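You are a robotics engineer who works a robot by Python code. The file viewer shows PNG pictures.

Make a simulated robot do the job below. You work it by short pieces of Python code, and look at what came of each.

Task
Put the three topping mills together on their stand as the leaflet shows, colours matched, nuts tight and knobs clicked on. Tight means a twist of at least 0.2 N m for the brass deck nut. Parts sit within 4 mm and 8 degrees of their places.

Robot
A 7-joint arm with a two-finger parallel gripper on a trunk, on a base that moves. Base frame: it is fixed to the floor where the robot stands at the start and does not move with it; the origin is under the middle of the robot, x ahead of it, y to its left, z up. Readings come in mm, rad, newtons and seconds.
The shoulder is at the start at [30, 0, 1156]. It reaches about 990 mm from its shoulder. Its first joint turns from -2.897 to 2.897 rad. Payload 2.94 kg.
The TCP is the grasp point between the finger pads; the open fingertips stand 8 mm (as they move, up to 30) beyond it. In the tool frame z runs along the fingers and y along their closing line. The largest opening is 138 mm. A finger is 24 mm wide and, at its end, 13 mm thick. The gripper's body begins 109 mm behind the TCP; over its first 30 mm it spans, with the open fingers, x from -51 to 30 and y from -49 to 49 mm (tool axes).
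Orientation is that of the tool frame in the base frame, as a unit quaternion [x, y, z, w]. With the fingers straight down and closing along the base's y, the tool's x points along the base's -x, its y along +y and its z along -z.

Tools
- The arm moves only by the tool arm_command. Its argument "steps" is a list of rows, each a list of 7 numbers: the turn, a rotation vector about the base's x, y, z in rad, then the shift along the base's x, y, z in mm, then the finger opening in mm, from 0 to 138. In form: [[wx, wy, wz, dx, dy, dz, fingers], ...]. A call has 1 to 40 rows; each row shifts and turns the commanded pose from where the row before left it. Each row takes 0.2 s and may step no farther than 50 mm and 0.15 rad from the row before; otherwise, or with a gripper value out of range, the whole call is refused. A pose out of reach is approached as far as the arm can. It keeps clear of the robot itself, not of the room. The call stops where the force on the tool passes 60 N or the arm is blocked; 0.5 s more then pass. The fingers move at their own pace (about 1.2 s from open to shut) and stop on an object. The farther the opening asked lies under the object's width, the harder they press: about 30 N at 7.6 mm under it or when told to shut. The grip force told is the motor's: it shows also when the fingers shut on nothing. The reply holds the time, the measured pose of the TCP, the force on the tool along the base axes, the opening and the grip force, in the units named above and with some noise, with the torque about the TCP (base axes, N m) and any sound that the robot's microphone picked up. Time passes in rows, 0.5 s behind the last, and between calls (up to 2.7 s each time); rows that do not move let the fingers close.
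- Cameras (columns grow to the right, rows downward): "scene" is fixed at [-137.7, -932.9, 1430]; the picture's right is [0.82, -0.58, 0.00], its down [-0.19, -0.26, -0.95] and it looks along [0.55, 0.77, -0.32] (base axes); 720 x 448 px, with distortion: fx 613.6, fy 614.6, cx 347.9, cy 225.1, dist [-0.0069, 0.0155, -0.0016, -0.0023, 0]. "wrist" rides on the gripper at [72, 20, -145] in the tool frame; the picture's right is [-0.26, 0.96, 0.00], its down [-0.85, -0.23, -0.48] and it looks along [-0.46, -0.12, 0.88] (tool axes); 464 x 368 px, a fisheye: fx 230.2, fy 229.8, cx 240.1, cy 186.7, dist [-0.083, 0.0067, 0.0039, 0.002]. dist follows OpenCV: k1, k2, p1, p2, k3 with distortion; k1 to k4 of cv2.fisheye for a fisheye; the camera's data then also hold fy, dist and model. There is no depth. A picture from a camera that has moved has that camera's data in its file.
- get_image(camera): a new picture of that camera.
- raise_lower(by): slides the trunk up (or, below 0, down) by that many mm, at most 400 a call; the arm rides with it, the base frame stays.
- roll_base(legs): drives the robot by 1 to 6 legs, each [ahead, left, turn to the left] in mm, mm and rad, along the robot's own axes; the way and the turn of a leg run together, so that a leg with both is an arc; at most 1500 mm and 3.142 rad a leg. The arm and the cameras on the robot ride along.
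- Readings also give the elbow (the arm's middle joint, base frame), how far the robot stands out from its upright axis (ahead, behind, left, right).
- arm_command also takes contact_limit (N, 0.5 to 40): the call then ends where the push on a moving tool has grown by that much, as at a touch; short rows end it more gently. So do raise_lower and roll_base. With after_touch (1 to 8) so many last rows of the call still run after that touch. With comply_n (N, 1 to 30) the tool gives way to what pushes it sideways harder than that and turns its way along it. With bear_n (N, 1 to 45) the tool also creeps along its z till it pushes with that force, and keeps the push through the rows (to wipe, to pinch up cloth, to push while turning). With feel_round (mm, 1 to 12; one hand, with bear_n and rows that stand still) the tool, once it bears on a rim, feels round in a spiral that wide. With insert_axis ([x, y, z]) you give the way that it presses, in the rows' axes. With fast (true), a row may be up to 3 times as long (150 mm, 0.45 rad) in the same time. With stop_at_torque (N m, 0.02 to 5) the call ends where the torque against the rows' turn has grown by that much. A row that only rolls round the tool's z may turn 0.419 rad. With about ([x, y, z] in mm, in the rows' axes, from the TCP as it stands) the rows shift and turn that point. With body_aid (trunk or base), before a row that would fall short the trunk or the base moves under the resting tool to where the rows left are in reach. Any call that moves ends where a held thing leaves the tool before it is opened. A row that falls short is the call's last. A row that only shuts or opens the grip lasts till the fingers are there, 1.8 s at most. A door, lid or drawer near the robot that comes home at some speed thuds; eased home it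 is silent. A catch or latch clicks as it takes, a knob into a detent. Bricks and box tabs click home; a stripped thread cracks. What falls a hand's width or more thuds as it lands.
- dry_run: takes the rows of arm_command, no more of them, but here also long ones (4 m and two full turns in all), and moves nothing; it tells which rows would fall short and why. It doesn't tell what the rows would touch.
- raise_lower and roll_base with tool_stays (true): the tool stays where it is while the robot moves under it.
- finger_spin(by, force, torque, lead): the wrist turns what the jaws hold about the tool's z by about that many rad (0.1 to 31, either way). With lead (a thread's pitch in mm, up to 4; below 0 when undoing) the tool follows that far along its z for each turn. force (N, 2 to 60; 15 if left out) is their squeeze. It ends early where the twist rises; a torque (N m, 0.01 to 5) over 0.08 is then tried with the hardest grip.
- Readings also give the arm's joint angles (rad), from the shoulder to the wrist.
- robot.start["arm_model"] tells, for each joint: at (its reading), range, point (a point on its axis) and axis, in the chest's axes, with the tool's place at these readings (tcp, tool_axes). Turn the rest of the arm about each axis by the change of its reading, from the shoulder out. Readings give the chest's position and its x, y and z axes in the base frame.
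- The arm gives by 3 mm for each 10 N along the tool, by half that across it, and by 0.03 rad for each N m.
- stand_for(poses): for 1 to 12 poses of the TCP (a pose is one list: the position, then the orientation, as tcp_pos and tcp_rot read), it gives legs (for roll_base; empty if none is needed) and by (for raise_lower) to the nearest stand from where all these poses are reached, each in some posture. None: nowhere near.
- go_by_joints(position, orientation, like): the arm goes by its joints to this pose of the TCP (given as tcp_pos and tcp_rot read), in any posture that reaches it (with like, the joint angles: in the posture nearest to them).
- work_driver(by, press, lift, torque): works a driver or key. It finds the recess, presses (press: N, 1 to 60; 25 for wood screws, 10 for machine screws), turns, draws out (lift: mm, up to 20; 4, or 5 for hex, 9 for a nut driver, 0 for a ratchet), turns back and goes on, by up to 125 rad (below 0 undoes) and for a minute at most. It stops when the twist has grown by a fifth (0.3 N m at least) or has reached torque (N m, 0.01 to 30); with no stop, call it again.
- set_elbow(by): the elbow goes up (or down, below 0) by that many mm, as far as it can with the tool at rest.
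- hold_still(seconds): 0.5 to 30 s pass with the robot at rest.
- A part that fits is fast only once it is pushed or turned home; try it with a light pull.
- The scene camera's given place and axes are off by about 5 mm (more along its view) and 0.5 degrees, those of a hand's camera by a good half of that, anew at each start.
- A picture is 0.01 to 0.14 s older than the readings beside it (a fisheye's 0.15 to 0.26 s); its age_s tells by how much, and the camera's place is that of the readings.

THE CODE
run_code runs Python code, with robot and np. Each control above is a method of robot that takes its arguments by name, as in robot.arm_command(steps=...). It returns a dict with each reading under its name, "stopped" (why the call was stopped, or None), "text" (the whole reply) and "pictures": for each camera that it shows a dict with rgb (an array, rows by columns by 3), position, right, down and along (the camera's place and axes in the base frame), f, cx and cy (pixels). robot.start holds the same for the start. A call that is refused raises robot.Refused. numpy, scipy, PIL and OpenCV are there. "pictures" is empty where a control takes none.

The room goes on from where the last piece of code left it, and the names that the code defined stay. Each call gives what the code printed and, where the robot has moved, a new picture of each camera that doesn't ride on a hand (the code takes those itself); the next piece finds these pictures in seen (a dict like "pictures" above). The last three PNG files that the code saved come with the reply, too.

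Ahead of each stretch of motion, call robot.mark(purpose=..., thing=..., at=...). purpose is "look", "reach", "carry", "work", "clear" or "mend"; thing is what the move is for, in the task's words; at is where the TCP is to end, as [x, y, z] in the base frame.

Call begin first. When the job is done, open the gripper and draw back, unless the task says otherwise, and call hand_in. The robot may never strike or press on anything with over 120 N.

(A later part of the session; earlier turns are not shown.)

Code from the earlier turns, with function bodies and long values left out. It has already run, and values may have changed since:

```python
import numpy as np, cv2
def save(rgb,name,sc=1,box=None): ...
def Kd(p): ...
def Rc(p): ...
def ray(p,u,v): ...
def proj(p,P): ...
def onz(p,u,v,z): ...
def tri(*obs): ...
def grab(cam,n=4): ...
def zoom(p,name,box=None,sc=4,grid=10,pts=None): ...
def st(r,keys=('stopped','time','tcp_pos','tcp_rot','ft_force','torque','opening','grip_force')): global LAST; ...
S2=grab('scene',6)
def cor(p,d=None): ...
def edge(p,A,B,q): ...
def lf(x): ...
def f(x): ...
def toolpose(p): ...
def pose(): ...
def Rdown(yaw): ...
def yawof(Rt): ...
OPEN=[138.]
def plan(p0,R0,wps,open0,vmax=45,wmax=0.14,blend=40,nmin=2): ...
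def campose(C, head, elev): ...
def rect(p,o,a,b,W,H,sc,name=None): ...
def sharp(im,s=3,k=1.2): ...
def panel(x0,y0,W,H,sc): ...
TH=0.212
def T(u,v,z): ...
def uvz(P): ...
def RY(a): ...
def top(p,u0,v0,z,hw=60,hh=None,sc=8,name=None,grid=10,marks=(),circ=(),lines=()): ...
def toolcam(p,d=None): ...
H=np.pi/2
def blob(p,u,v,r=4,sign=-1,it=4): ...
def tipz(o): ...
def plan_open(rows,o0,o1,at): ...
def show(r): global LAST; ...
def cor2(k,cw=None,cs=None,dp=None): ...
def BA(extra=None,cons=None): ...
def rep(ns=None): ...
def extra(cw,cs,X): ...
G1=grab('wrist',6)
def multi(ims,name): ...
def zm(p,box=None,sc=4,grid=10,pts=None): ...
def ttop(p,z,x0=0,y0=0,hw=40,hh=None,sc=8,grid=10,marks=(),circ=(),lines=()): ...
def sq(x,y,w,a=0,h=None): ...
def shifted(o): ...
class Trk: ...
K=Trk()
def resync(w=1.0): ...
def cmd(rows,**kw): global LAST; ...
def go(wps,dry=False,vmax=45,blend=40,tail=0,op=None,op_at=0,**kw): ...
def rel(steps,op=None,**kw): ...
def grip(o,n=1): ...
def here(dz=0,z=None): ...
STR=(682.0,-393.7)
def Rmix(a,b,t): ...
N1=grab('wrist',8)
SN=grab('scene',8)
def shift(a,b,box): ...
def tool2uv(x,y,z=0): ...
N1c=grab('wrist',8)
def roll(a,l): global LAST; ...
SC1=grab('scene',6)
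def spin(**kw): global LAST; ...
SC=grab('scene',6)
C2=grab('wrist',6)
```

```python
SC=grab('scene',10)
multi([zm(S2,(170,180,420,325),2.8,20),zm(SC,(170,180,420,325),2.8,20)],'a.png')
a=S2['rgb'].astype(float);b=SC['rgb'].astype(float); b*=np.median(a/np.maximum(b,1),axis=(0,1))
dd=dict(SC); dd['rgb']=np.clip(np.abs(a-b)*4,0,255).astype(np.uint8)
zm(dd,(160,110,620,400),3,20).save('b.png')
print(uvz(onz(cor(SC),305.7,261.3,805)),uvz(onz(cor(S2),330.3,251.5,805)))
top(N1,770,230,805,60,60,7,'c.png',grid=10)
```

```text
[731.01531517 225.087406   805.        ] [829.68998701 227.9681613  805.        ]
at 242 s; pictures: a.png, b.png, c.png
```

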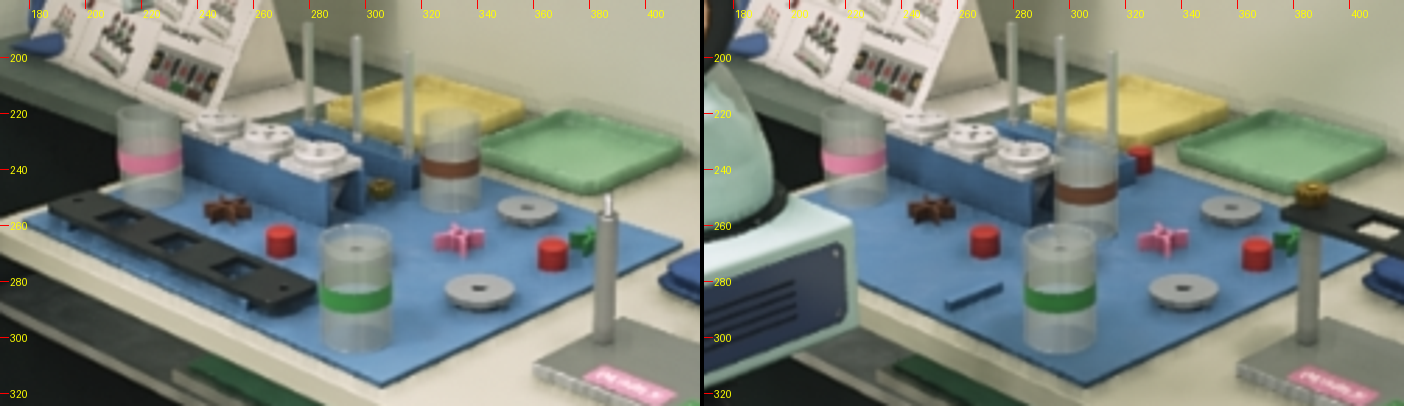

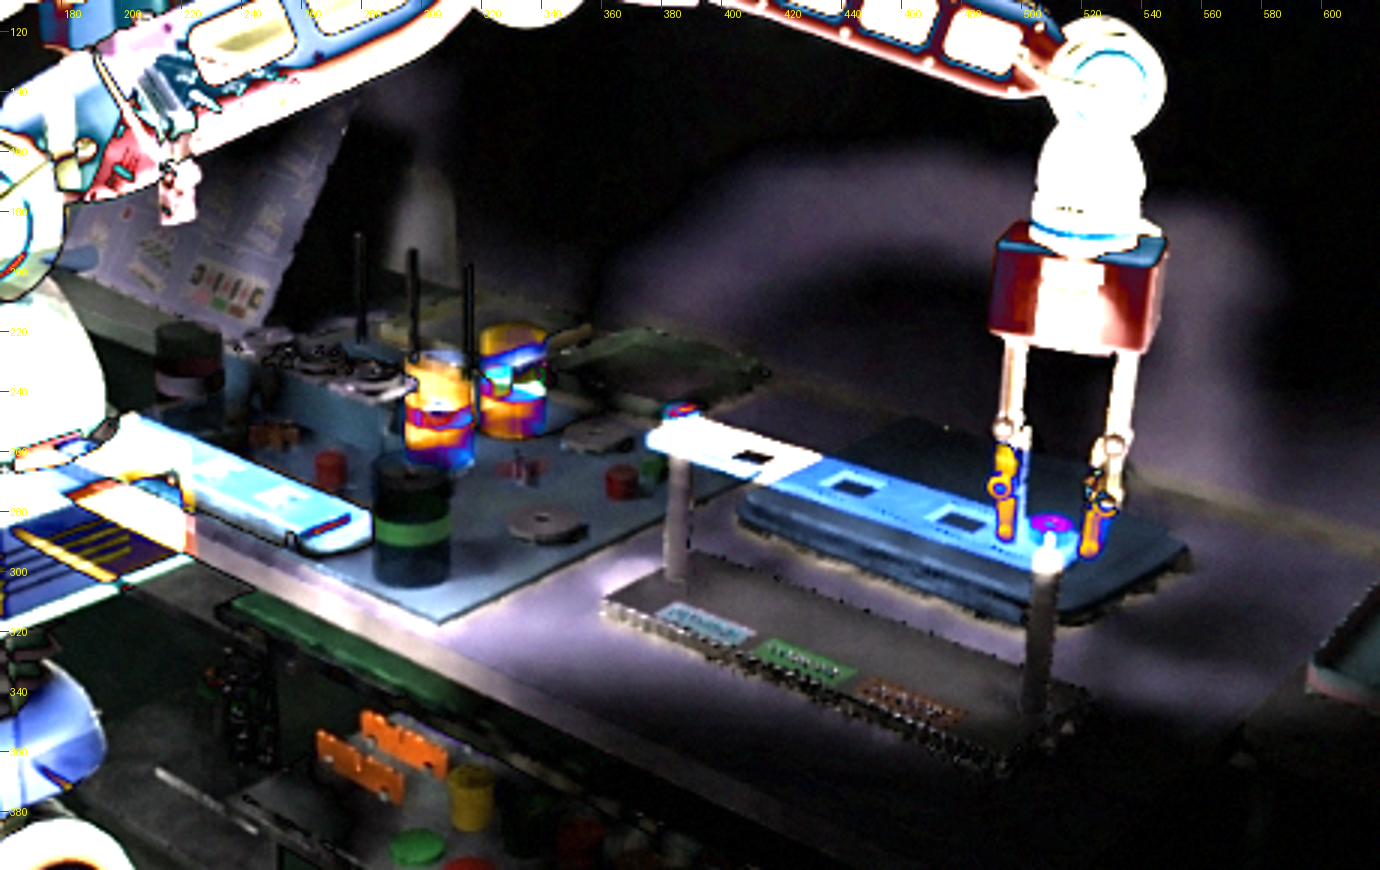

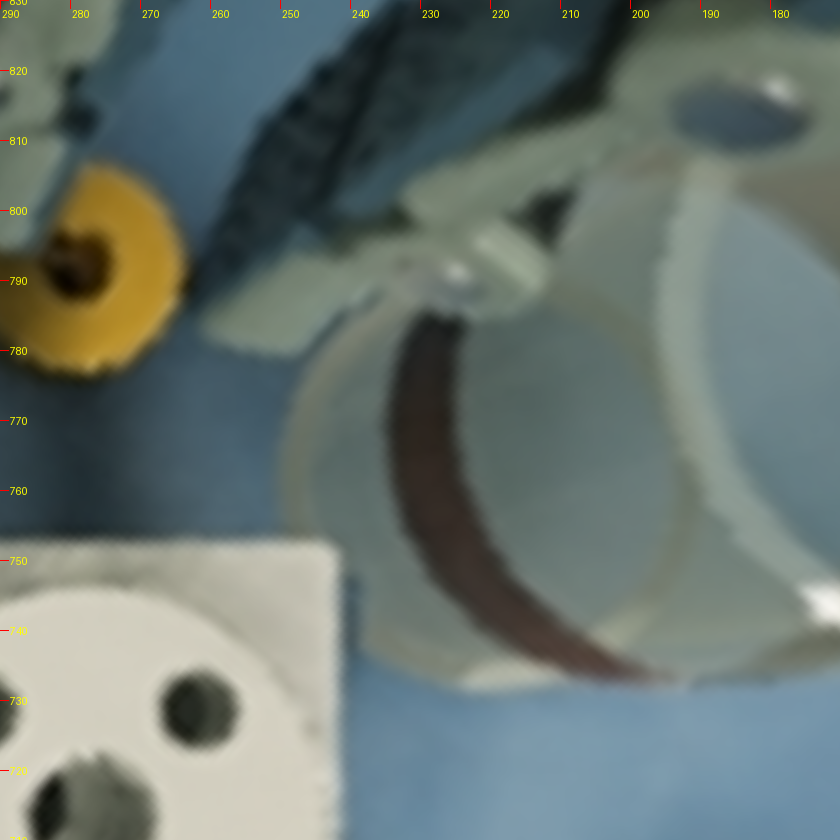

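```python
multi([zm(x,(285,190,345,275),5.5,10) for x in (S2,SN,SC1,SC)],'a.png')
multi([top(N1,760,222,805,50,50,6,grid=10,circ=[(761,220,29)]),top(N1c,760,222,805,50,50,6,grid=10,circ=[(761,220,29)])],'b.png')
c=cor(SC)
for u,v in [(761,220),(827,225)]: print(proj(c,[T(u,v,805),T(u,v,896)]).round(1))
multi([zm(N1,None,1.5,20),zm(N1c,None,1.5,20)],'c.png')
```

```text
[[314.9 258.8]
 [314.7 227.2]]
[[330.4 252. ]
 [330.4 221.2]]
at 242 s; pictures: a.png, b.png, c.png
```

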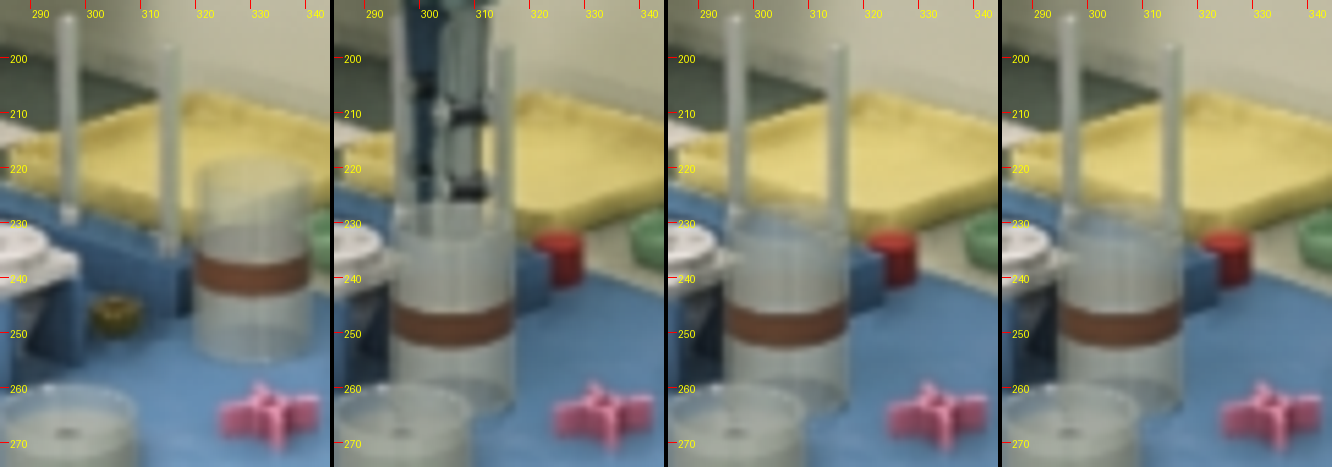

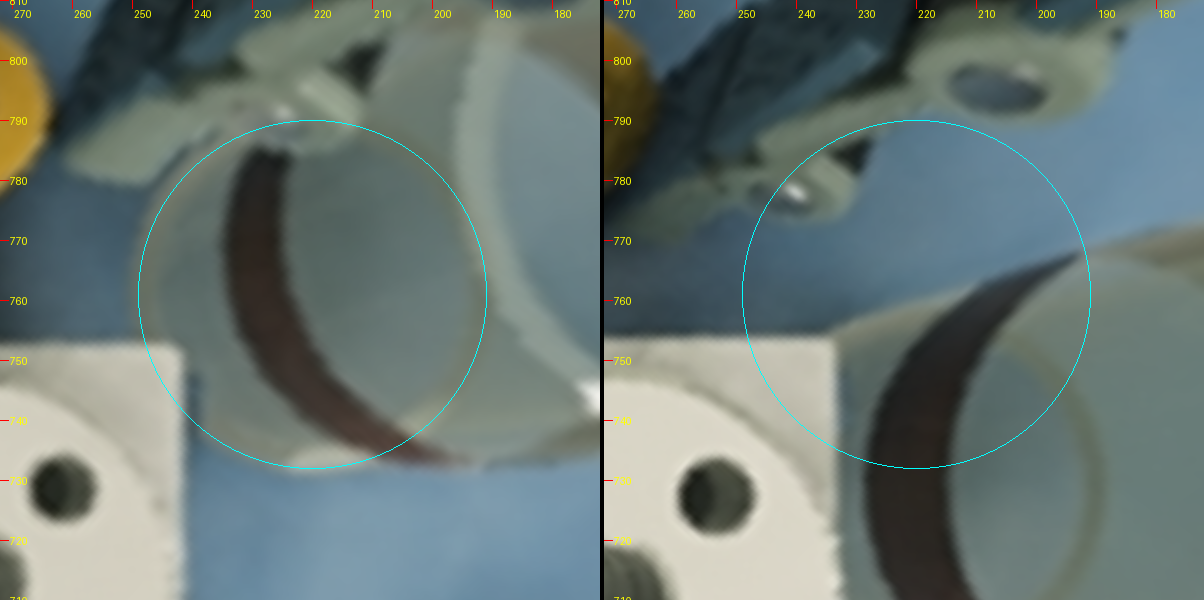

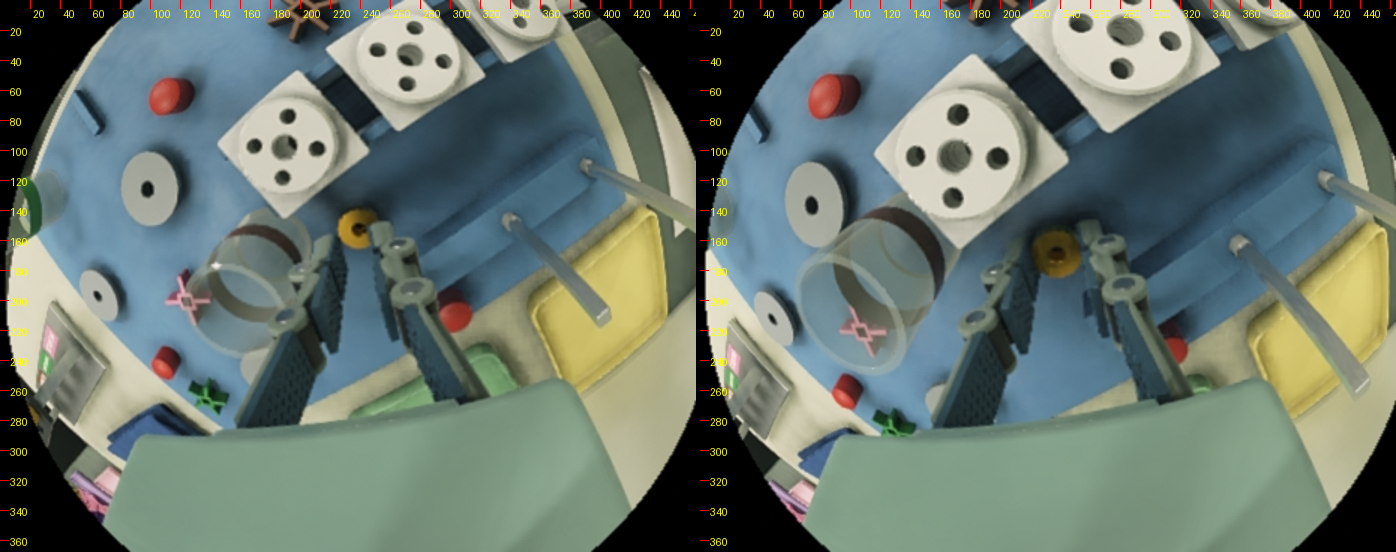

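```python
multi([top(G1,716.7,293.8,z,40,40,5.8,grid=10,lines=[sq(716.7,293.8,58)]) for z in (864,861,857)],'a.png')
multi([top(N1c,716.7,293.8,z,40,40,5.8,grid=10,lines=[sq(716.7,293.8,58)]) for z in (864,861,857)],'b.png')
multi([zm(G1,(375,110,464,215),7,5,pts=proj(cor(G1),[T(687.7,264.8,z) for z in (865,860,855,850)]+[T(687.7,322.8,z) for z in (865,860,855,850)])),zm(S2,(265,222,305,265),16,5,pts=proj(cor(S2),[T(687.7,264.8,z) for z in (865,860,855,850,810)]))],'c.png')
```

```text
at 242 s; pictures: a.png, b.png, c.png
```

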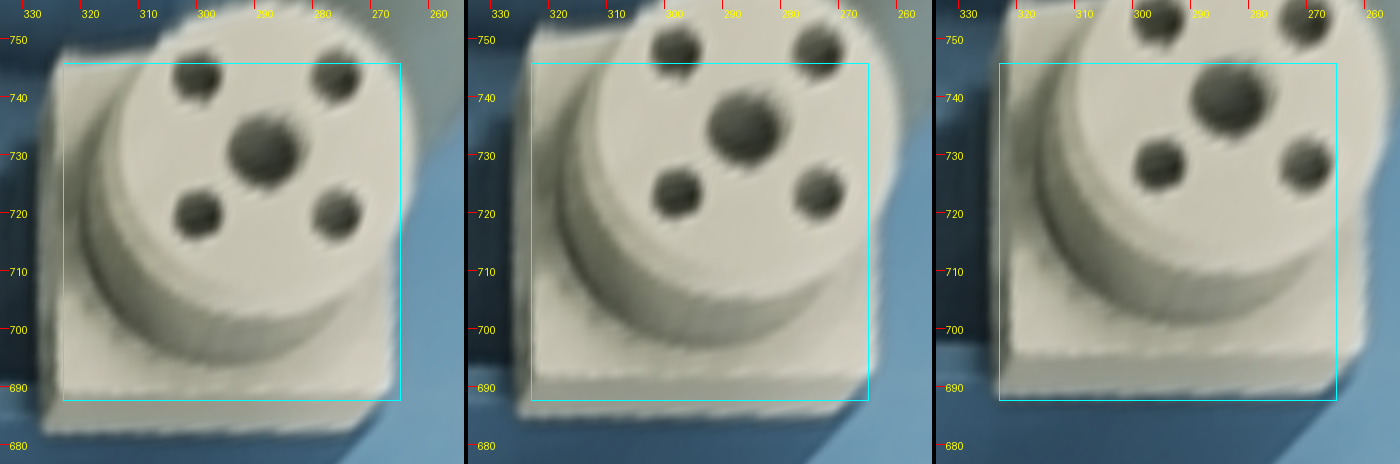

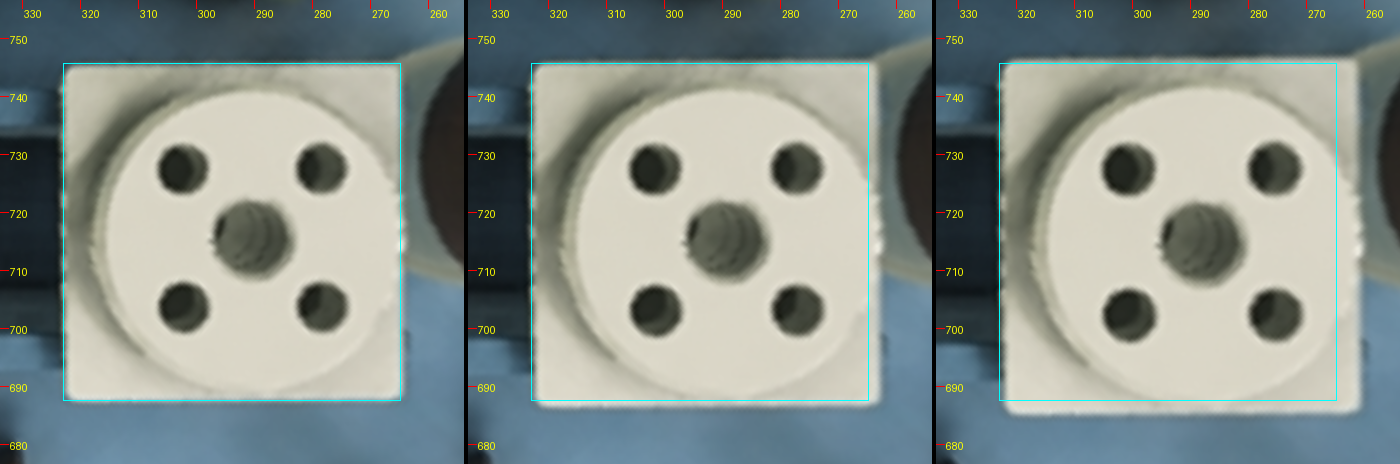

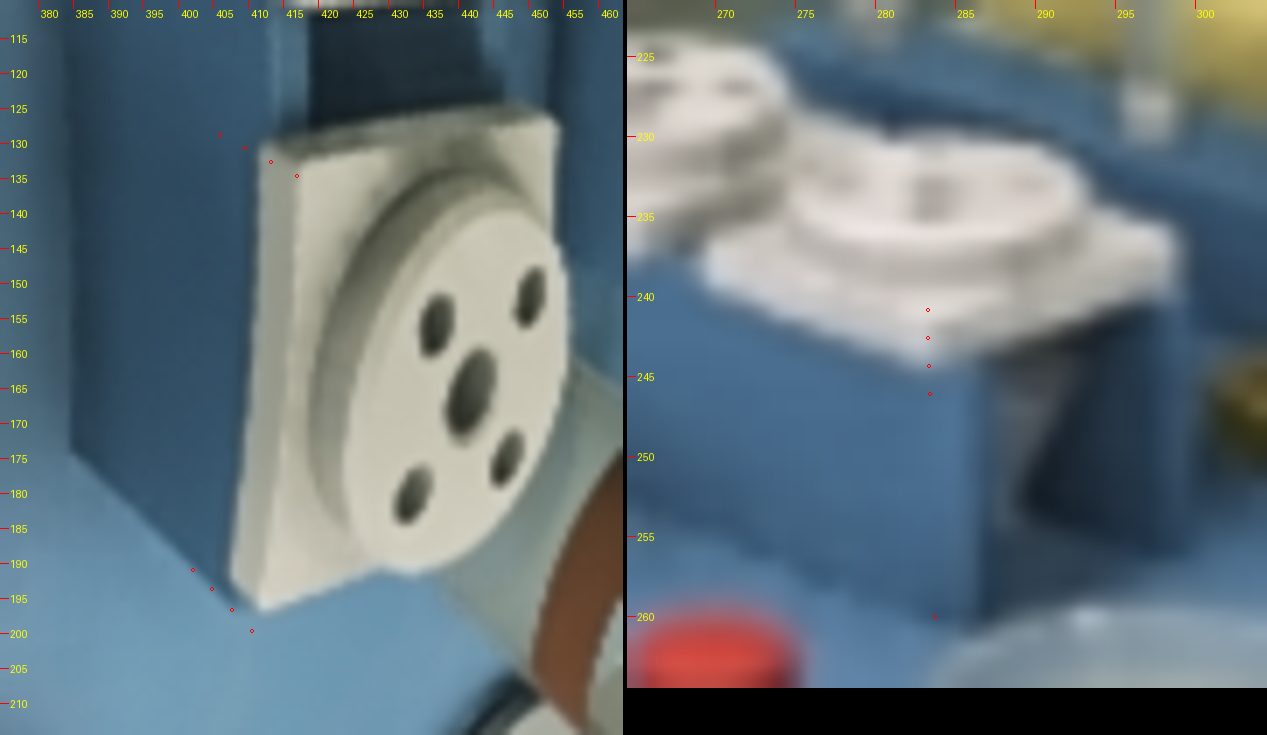

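```python
robot.mark(purpose='reach',thing='mill housing',at=T(716.7,293.8,884.5).tolist())
y0=yawof(K.R)-TH
go([(here(z=1000),),(T(700,-100,1010),Rmix(y0,-H,0.55)),(T(715,275,975),RY(-H)),(T(716.7,293.8,918),)],blend=30,op=68,op_at=3)
def hview(p,zt,c=(0,0),a=0,hw=36):
    return [ttop(p,zt,0,0,hw,hw,9,5,circ=[(c[0]+i*11.2,c[1]+j*11.2,4.2) for i in(-1,1) for j in(-1,1)]+[(c[0],c[1],6.7)]),ttop(p,zt+9,0,0,hw,hw,9,5,lines=[sq(c[0],c[1],58,a)])]
def hfit(p,zt,guess=(0,0),zfree=False):
    """four outlet holes of a housing -> tool x,y,angle (and z from their spacing)"""
    c=toolcam(p); pts=[]
    for i,j in [(1,1),(1,-1),(-1,-1),(-1,1)]:
        P=np.array([guess[0]+i*11.2,guess[1]+j*11.2,zt]); uv=proj(c,P)[0]; rr=np.linalg.norm(proj(c,P+[0,6.0,0])[0]-uv)
        b=blob(p,*uv,rr,it=8); pts.append(onz(c,*b,zt)[:2])
    pts=np.array(pts); m=pts.mean(0); q=pts-m; ref=np.array([(1,1),(1,-1),(-1,-1),(-1,1)],float)
    zc=(q[:,0]+1j*q[:,1])@np.conj(ref[:,0]+1j*ref[:,1])/8
    return m.round(2),round(float(np.angle(zc)),4),round(float(abs(zc)),2)
P1=grab('wrist',8); zt=K.p[2]-872
print(hfit(P1,zt)); multi(hview(P1,zt),'a.png')
```

```text
dev [-1.1 -0.9 -0. ] [ 0.0011 -0.0036  0.0007]
t=246.5 stop=None uvz=[715.6 293.1 917.5] (read [715.5 292.7 918.4]) yaw=-1.5701 tilt=[0.0036 0.0011] F=[-0.1  0.   0. ] Tq=[0.03 0.01 0.  ] open=68.1 grip=0.0
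   J [-0.468, 0.712, -0.113, 1.623, 0.099, 0.81, 1.899] 
   K [716.1 293.4 918. ] yaw -1.5705 [0.0018 0.0006]
(array([2.77, 1.18]), -0.0101, 10.93)
at 247 s; pictures: scene, a.png
```

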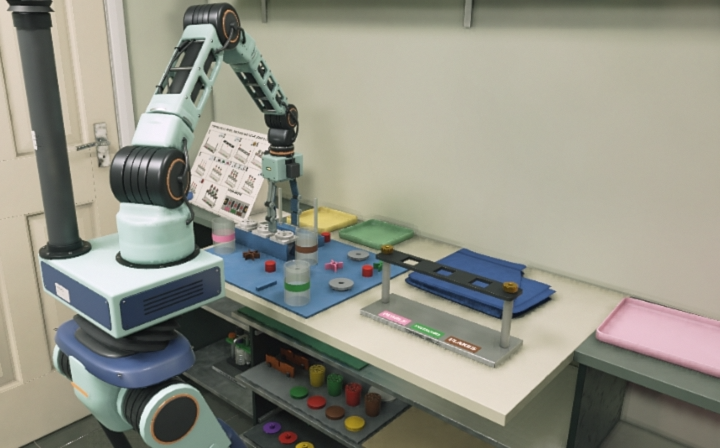

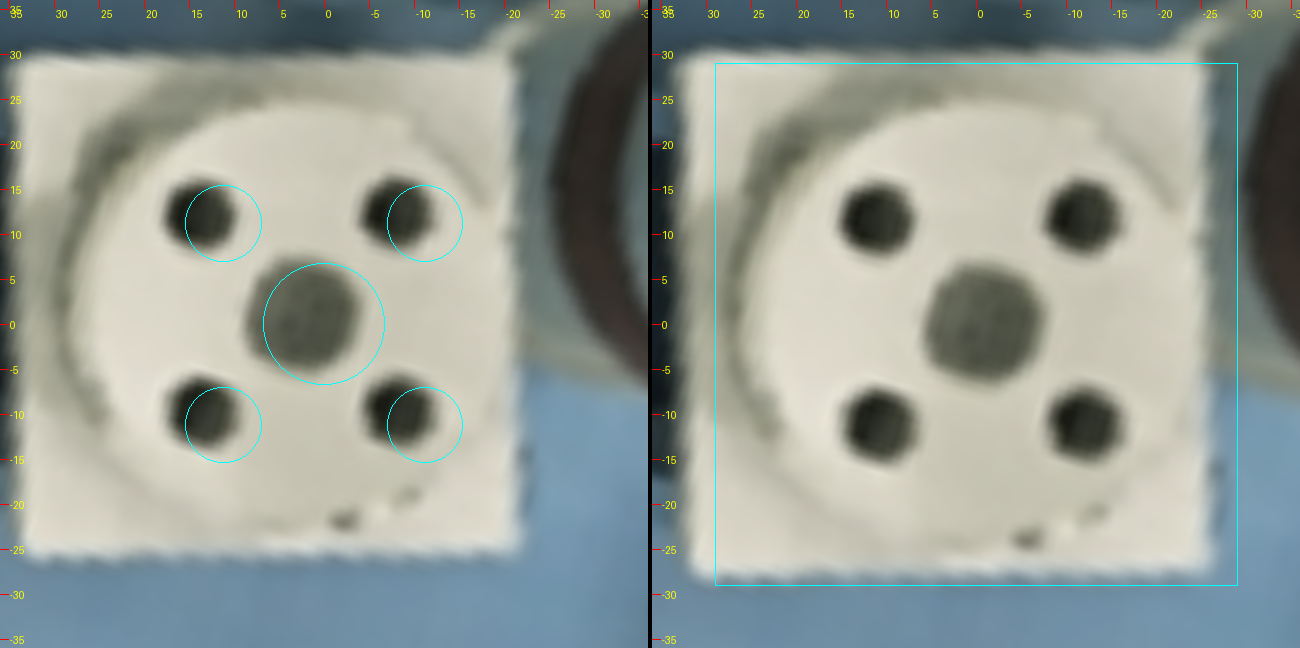

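```python
d=tool2uv(2.5,1.5)
go([(K.p+T(d[0],d[1],-12),RY(-H+0.005)),(K.p+T(d[0],d[1],-33.5),)],vmax=15,blend=5)
grip(47,2)
P2=grab('wrist',8)
print(hfit(P2,12.5)); multi(hview(P2,12.5),'a.png')
SC=grab('scene',6); zm(SC,(255,195,315,255),10,5).save('b.png')
```

```text
t=247.8 stop=None uvz=[717.6 297.3 885.9] (read [717.9 296.6 885.7]) yaw=-1.5635 tilt=[0.0027 0.0006] F=[-0.1  0.8  0.6] Tq=[0.01 0.01 0.01] open=68.1 grip=0.1
   J [-0.466, 0.778, -0.108, 1.613, 0.108, 0.754, 1.888] 
   K [717.6 295.9 884.5] yaw -1.5658 [-0.  0.]
t=248.7 stop=None uvz=[717.3 297.2 885.6] (read [717.9 296.6 885.6]) yaw=-1.5653 tilt=[-0.0018 -0.0063] F=[ 0.1 -0.   0. ] Tq=[0.   0.   0.03] open=57.9 grip=29.6
   J [-0.469, 0.784, -0.11, 1.604, 0.105, 0.768, 1.894] ['mean force: [0.02, -0.03, 0.16]']
   K [717.6 295.9 884.5] yaw -1.5658 [-0.  0.]
(array([-2.57, -0.1 ]), 0.0014, 10.98)
at 249 s; pictures: scene, a.png, b.png
```

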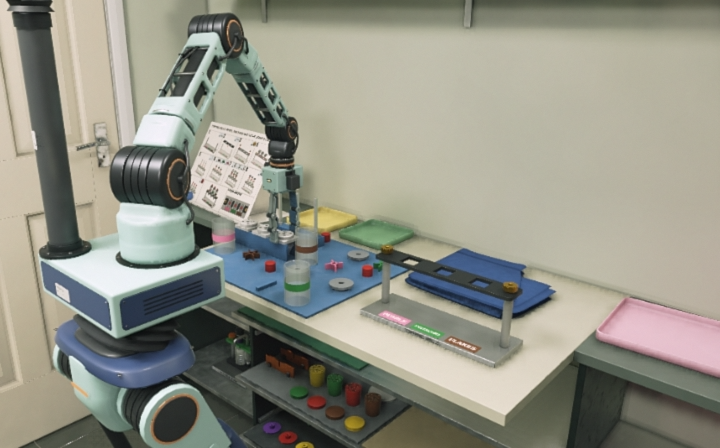

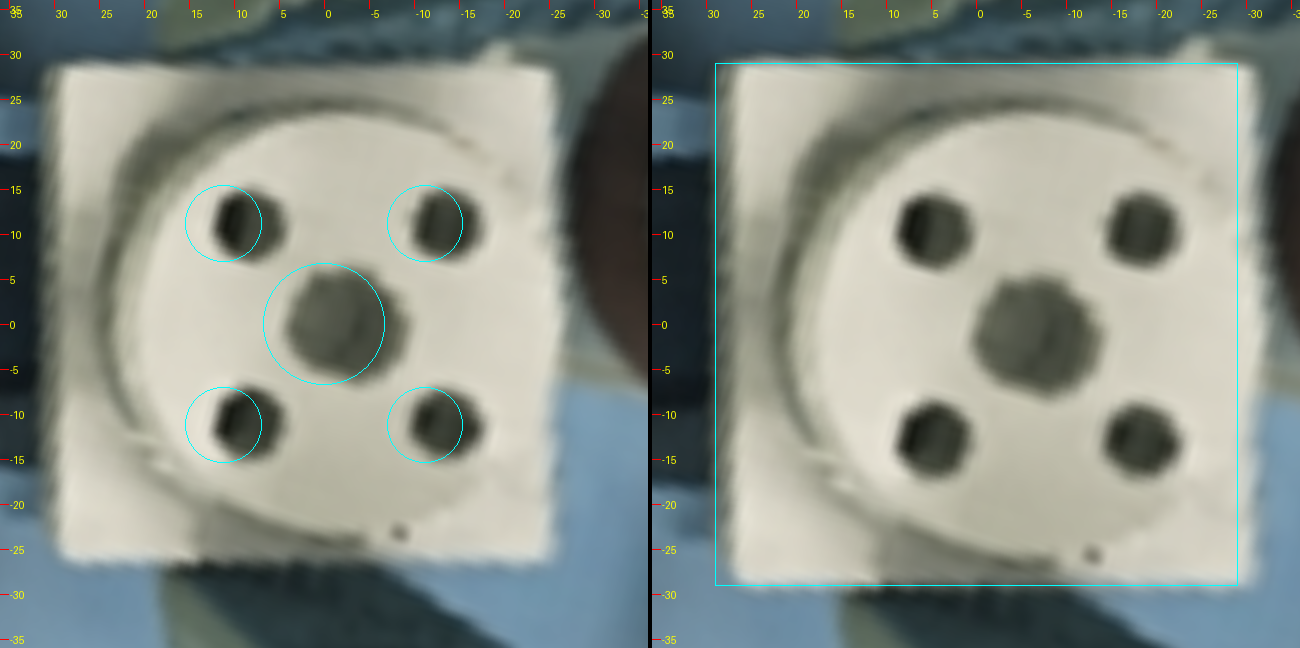

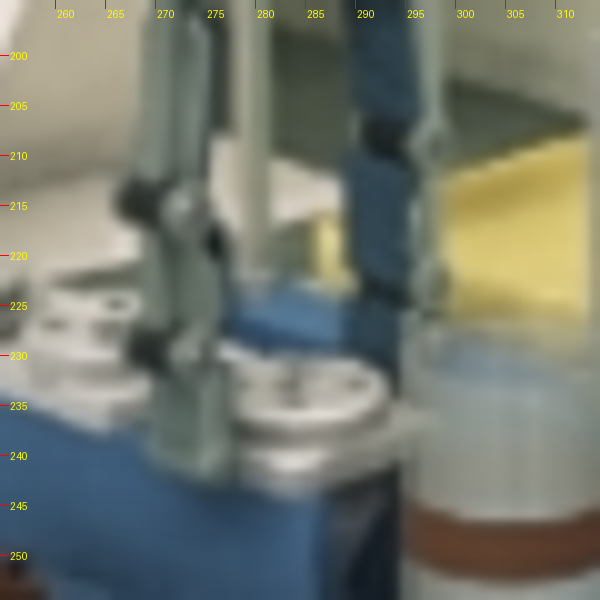

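```python
AD=0.018
def station(k): return np.array([679.6-AD*85*k,-243.6+85*k])   # k=1 pink, 0 green, -1 brown
robot.mark(purpose='carry',thing='mill housing',at=T(*station(-1),957).tolist())
s=station(-1)
go([(here(z=1010),),(T(700,0,1050),RY(-H+AD)),(T(s[0],s[1]+25,1045),),(T(s[0],s[1]+2.4,1022),)],blend=35)
P3=grab('wrist',8); SC=grab('scene',6)
print(hfit(P3,12.5,(-2.5,0)))
zd=K.p[2]-929
ttop(P3,zd,50,0,100,40,7,10,lines=[sq(x-2.4,0,36.6) for x in (0,85,170)]+[sq(82.6,0,330,0,58)]).save('a.png')
zm(SC,(445,215,515,300),9,5).save('b.png')
```

```text
dev [ 0.3  0.6 -0.5] [-0.0021  0.0031 -0.0019]
t=253.1 stop=None uvz=[ 680.9 -324.6 1022.2] (read [ 682.  -326.6 1020.8]) yaw=-1.5547 tilt=[-0.0031 -0.0021] F=[0.5 0.4 0. ] Tq=[0.05 0.03 0.03] open=57.9 grip=29.7
   J [0.571, 0.803, -0.307, 1.152, 0.23, 1.22, 0.698] 
   K [ 681.2 -326.  1021.8] yaw -1.5534 [-0.001  -0.0007]
(array([-2.57, -0.17]), -0.0024, 11.0)
at 253 s; pictures: scene, a.png, b.png
```

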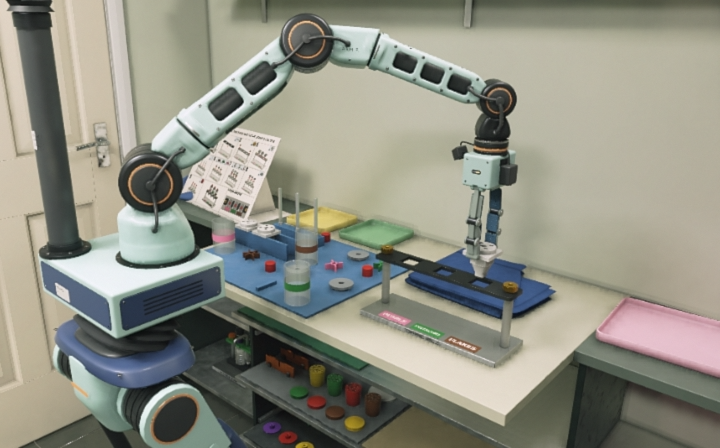

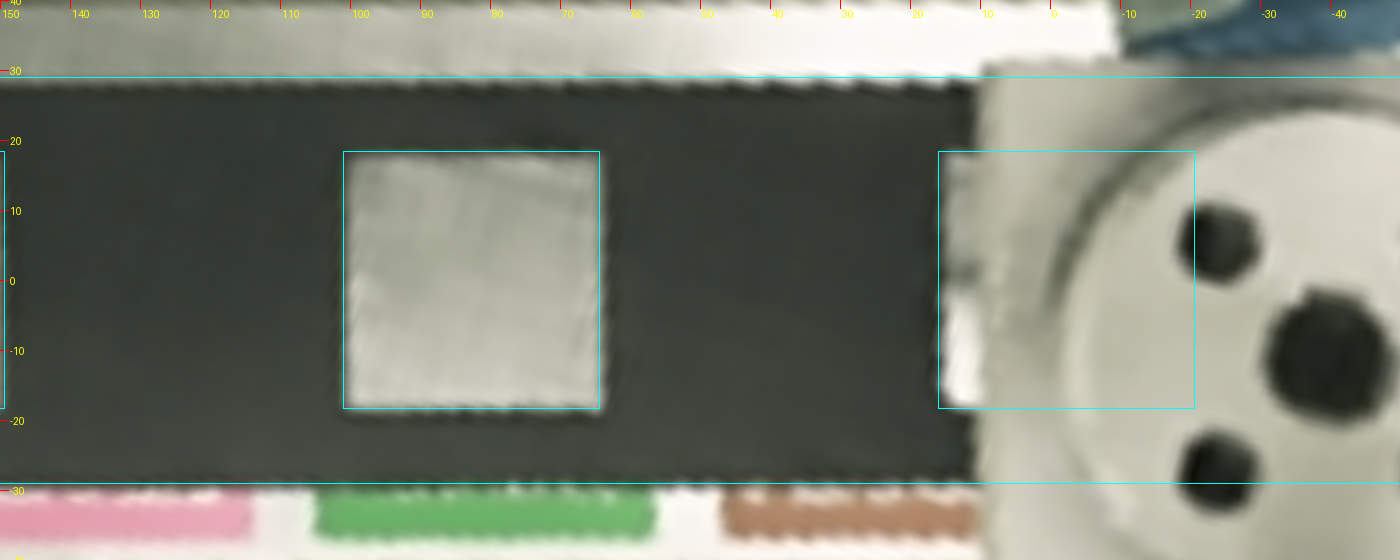

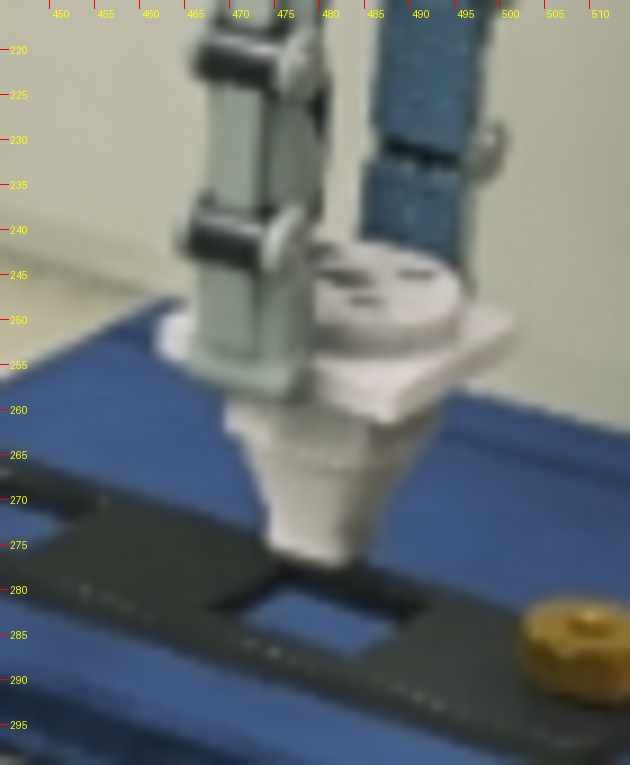

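```python
rel([(-0.6,-0.5,-10)]+[(0,0,-10)]*4+[(0,0,-4)]*3+[(0,0,-2)]*4,contact_limit=6)
P4=grab('wrist',8); SC=grab('scene',6)
print(hfit(P4,12.5,(-2.5,0)))
zm(SC,(445,235,515,320),9,5).save('b.png')
```

```text
t=256.7 stop=stopped in row 10: the force on the tool changed by as much as was asked; the commanded pose now lies on the row's line, as far along as the tool got uvz=[ 679.8 -326.7  963.2] (read [ 681.1 -326.2  962.5]) yaw=-1.5531 tilt=[-0.0014 -0.0004] F=[-1.4 -0.9  0.2] Tq=[-0.04  0.01 -0.01] open=57.9 grip=29.8
   J [0.574, 0.867, -0.293, 1.21, 0.246, 1.1, 0.684] ["stopped in row 10: the force on the tool changed by as much as was asked; the commanded pose now lies on the row's line, as far along as the tool got"]
   K [ 680.5 -326.4  962.8] yaw -1.5531 [-0.0014 -0.0004]
(array([-2.54, -0.18]), -0.002, 11.0)
at 257 s; pictures: scene, b.png
```

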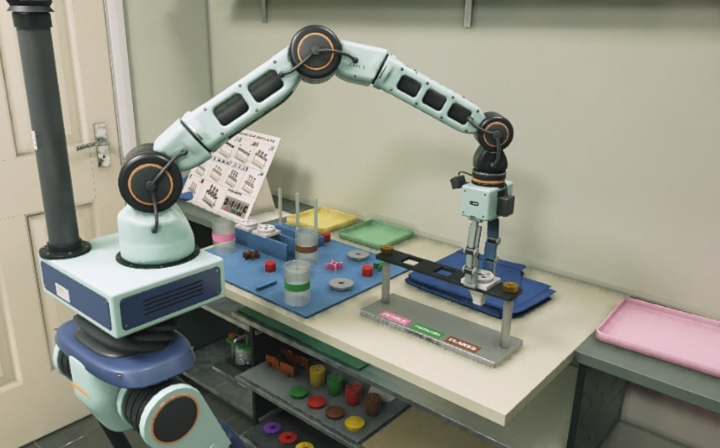

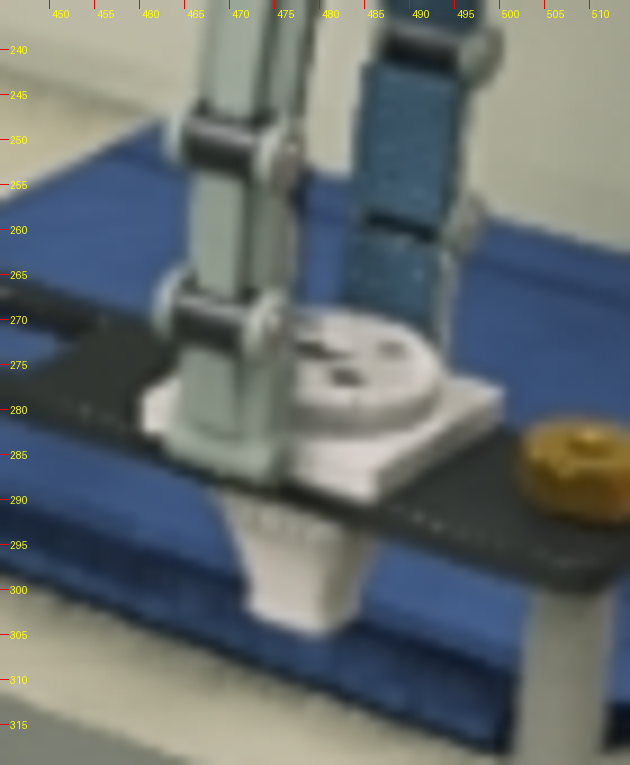

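```python
ims=[ttop(P4,z,75,0,50,36,6.8,10,lines=[sq(82,-0.3,36.6),sq(82,-0.3,330,0,57.7)]) for z in (28,34)]
multi(ims,'a.png')
c=cor(SC); s=station(-1)
pts=[T(s[0]-29+AD*29,s[1]-29,z) for z in (923,929,935,941)]
zm(SC,(470,275,500,300),24,2,pts=proj(c,pts)).save('b.png')
```

```text
at 257 s; pictures: a.png, b.png
```

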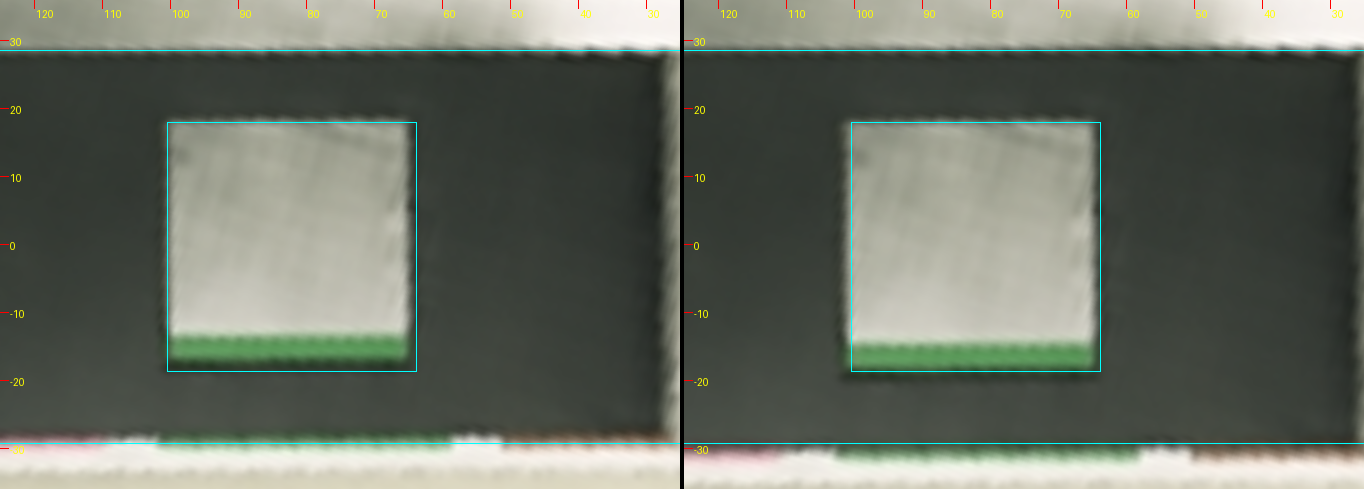

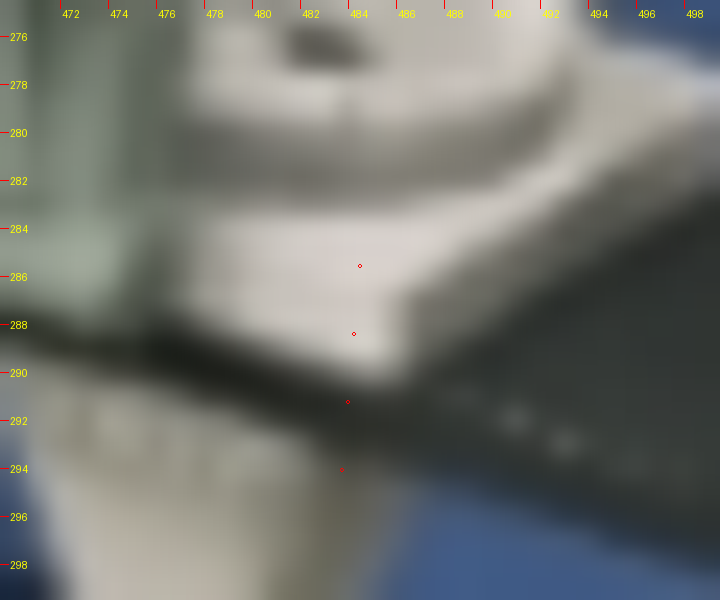

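```python
rel([(0,0,-1)]*4,contact_limit=5)
robot.mark(purpose='clear',thing='mill housing',at=here(z=1000).tolist())
grip(68)
P5=grab('wrist',8); print(hfit(P5,12.5,(-2.5,0)))
```

```text
t=258.0 stop=stopped in row 4: the force on the tool changed by as much as was asked; the commanded pose now lies on the row's line, as far along as the tool got uvz=[ 679.8 -326.6  963.1] (read [ 681.  -326.2  962.5]) yaw=-1.5533 tilt=[-0.0016 -0.0002] F=[ 1.  -0.7  0.1] Tq=[-0.03  0.03  0.03] open=57.9 grip=29.5
   J [0.574, 0.867, -0.293, 1.21, 0.246, 1.1, 0.684] ["stopped in row 4: the force on the tool changed by as much as was asked; the commanded pose now lies on the row's line, as far along as the tool got"]
   K [ 680.4 -326.4  962.8] yaw -1.5533 [-0.0016 -0.0002]
t=258.5 stop=None uvz=[ 679.7 -326.6  963.1] (read [ 681.  -326.1  962.4]) yaw=-1.5533 tilt=[-0.0019 -0.0003] F=[1.  0.9 0.7] Tq=[0.   0.02 0.01] open=68.2 grip=0.0
   J [0.574, 0.867, -0.293, 1.211, 0.246, 1.1, 0.684] ['mean force: [-0.21, 0.11, 0.21]']
   K [ 680.4 -326.4  962.8] yaw -1.5533 [-0.0016 -0.0002]
(array([-2.56, -0.14]), -0.002, 11.03)
at 259 s; pictures: scene
```

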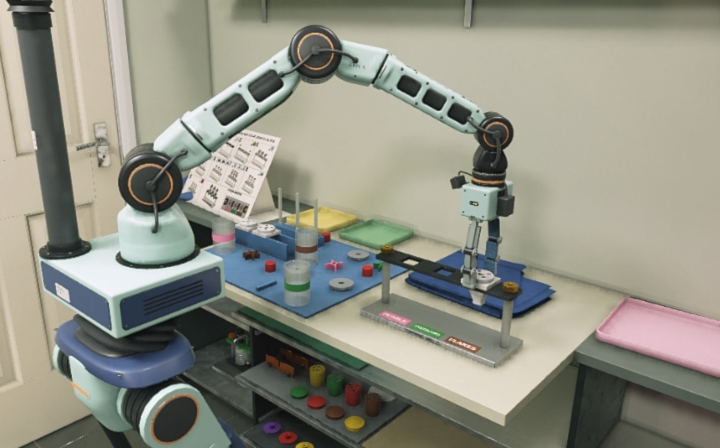

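```python
def hover_housing(u,v):
    robot.mark(purpose='reach',thing='mill housing',at=T(u,v,885.5).tolist())
    go([(here(z=1003),),(T(u-5,v-60,985),RY(-H+0.005)),(T(u,v,919),)],blend=35)
    P=grab('wrist',8); zt=K.p[2]-871.5; f=hfit(P,zt); print(f); multi(hview(P,zt,f[0],f[1]),'a.png'); return f
f=hover_housing(716.4,369.3)
```

```text
dev [ 2.1 -2.  -1.1] [-0.0008 -0.0016  0.0033]
t=262.8 stop=None uvz=[718.3 367.4 918. ] (read [718.8 367.2 917.8]) yaw=-1.5625 tilt=[ 0.0017 -0.0008] F=[-1.   0.  -0.2] Tq=[0.07 0.03 0.02] open=68.2 grip=0.1
   J [-0.63, 0.803, -0.194, 1.459, 0.175, 0.895, 1.962] 
   K [717.5 368.3 918.5] yaw -1.5642 [ 0.0008 -0.0004]
(array([ 0.88, -2.74]), 0.002, 11.05)
at 263 s; pictures: scene, a.png
```

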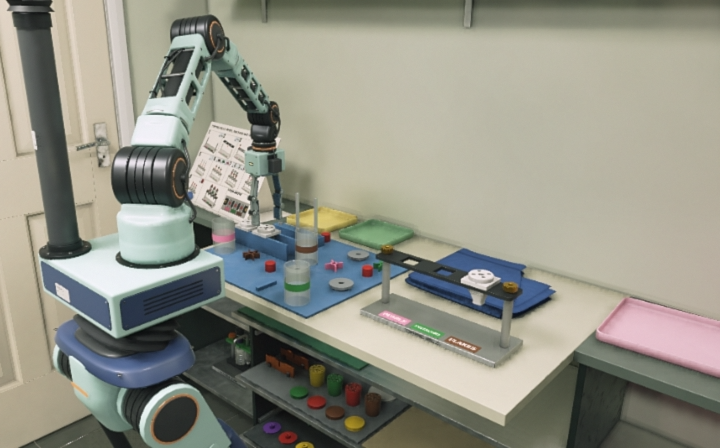

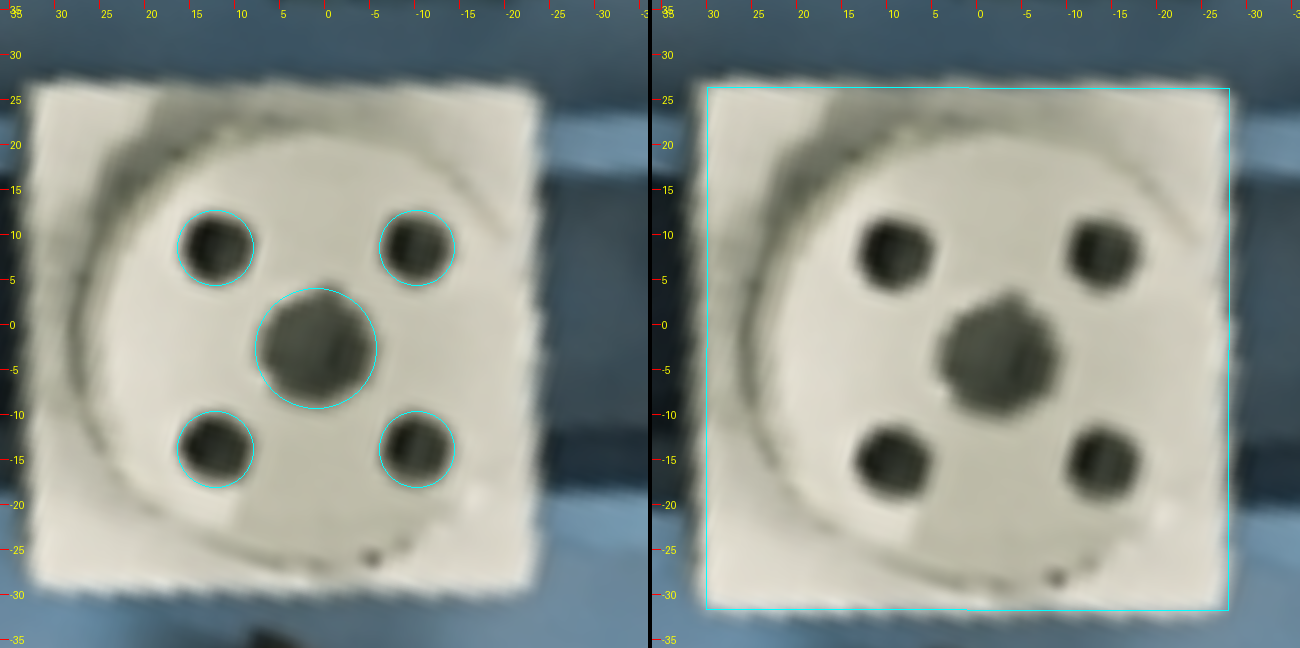

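```python
def take_housing(f,k):
    d=tool2uv(f[0][0],f[0][1]+0.2); dz=884.5-K.p[2]
    go([(K.p+T(d[0],d[1],-12),),(K.p+T(d[0],d[1],dz),)],vmax=15,blend=5)
    r=grip(47,2); assert 56<r['opening']<59.5
    P=grab('wrist',8); h=hfit(P,13.5); print('in hand',h)
    s=station(k); robot.mark(purpose='carry',thing='mill housing',at=T(*s,962).tolist())
    x=h[0][0]
    go([(here(z=1010),),(T(700,0,1050),RY(-H+AD)),(T(s[0],s[1]+25,1045),),(T(s[0],s[1]-x,1022),)],blend=35)
    P=grab('wrist',8); h=hfit(P,13.5,h[0]); print('in hand',h); x,y=h[0]
    zd=K.p[2]-931.3
    ttop(P,zd,50,0,100,40,7,10,lines=[sq(x+j,y,36.6) for j in (0,85)]+[sq(x+85*(-k),y,330,0,58)]).save('a.png')
    return P,h
P3,h=take_housing(f,0)
```

```text
t=264.0 stop=None uvz=[715.3 369.7 884.2] (read [714.5 368.9 883.7]) yaw=-1.5625 tilt=[ 0.0043 -0.0008] F=[ 0.3  0.4 -0.2] Tq=[ 0.02 -0.   -0.03] open=68.2 grip=0.0
   J [-0.632, 0.852, -0.185, 1.482, 0.187, 0.824, 1.958] 
   K [714.9 369.1 884.5] yaw -1.5642 [ 0.0008 -0.0004]
t=265.0 stop=None uvz=[715.  368.1 885.1] (read [716.  368.  883.7]) yaw=-1.5637 tilt=[ 0.0037 -0.0006] F=[3.2 0.3 1.7] Tq=[ 0.02 -0.04 -0.01] open=57.9 grip=29.8
   J [-0.632, 0.85, -0.185, 1.48, 0.187, 0.826, 1.96] ['mean force: [1.17, 0.14, 0.4]']
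   K [714.9 369.1 884.5] yaw -1.5642 [ 0.0008 -0.0004]
in hand (array([-0.88, -0.3 ]), 0.0019, 11.12)
   dev [-1.   0.8  0.3] [ 0.0006  0.0023 -0.0003]
t=269.4 stop=None uvz=[ 677.6 -240.8 1023.2] (read [ 679.6 -242.9 1021.3]) yaw=-1.5531 tilt=[-0.0023  0.0006] F=[-0.6 -0.1 -0.6] Tq=[-0.03 -0.    0.01] open=57.9 grip=30.1
   J [0.374, 0.654, -0.391, 1.436, 0.262, 1.103, 0.757] 
   K [ 679.3 -242.4 1022.1] yaw -1.5529 [-0.0008  0.0002]
in hand (array([-0.85, -0.35]), 0.0003, 11.18)
at 269 s; pictures: scene, a.png
```

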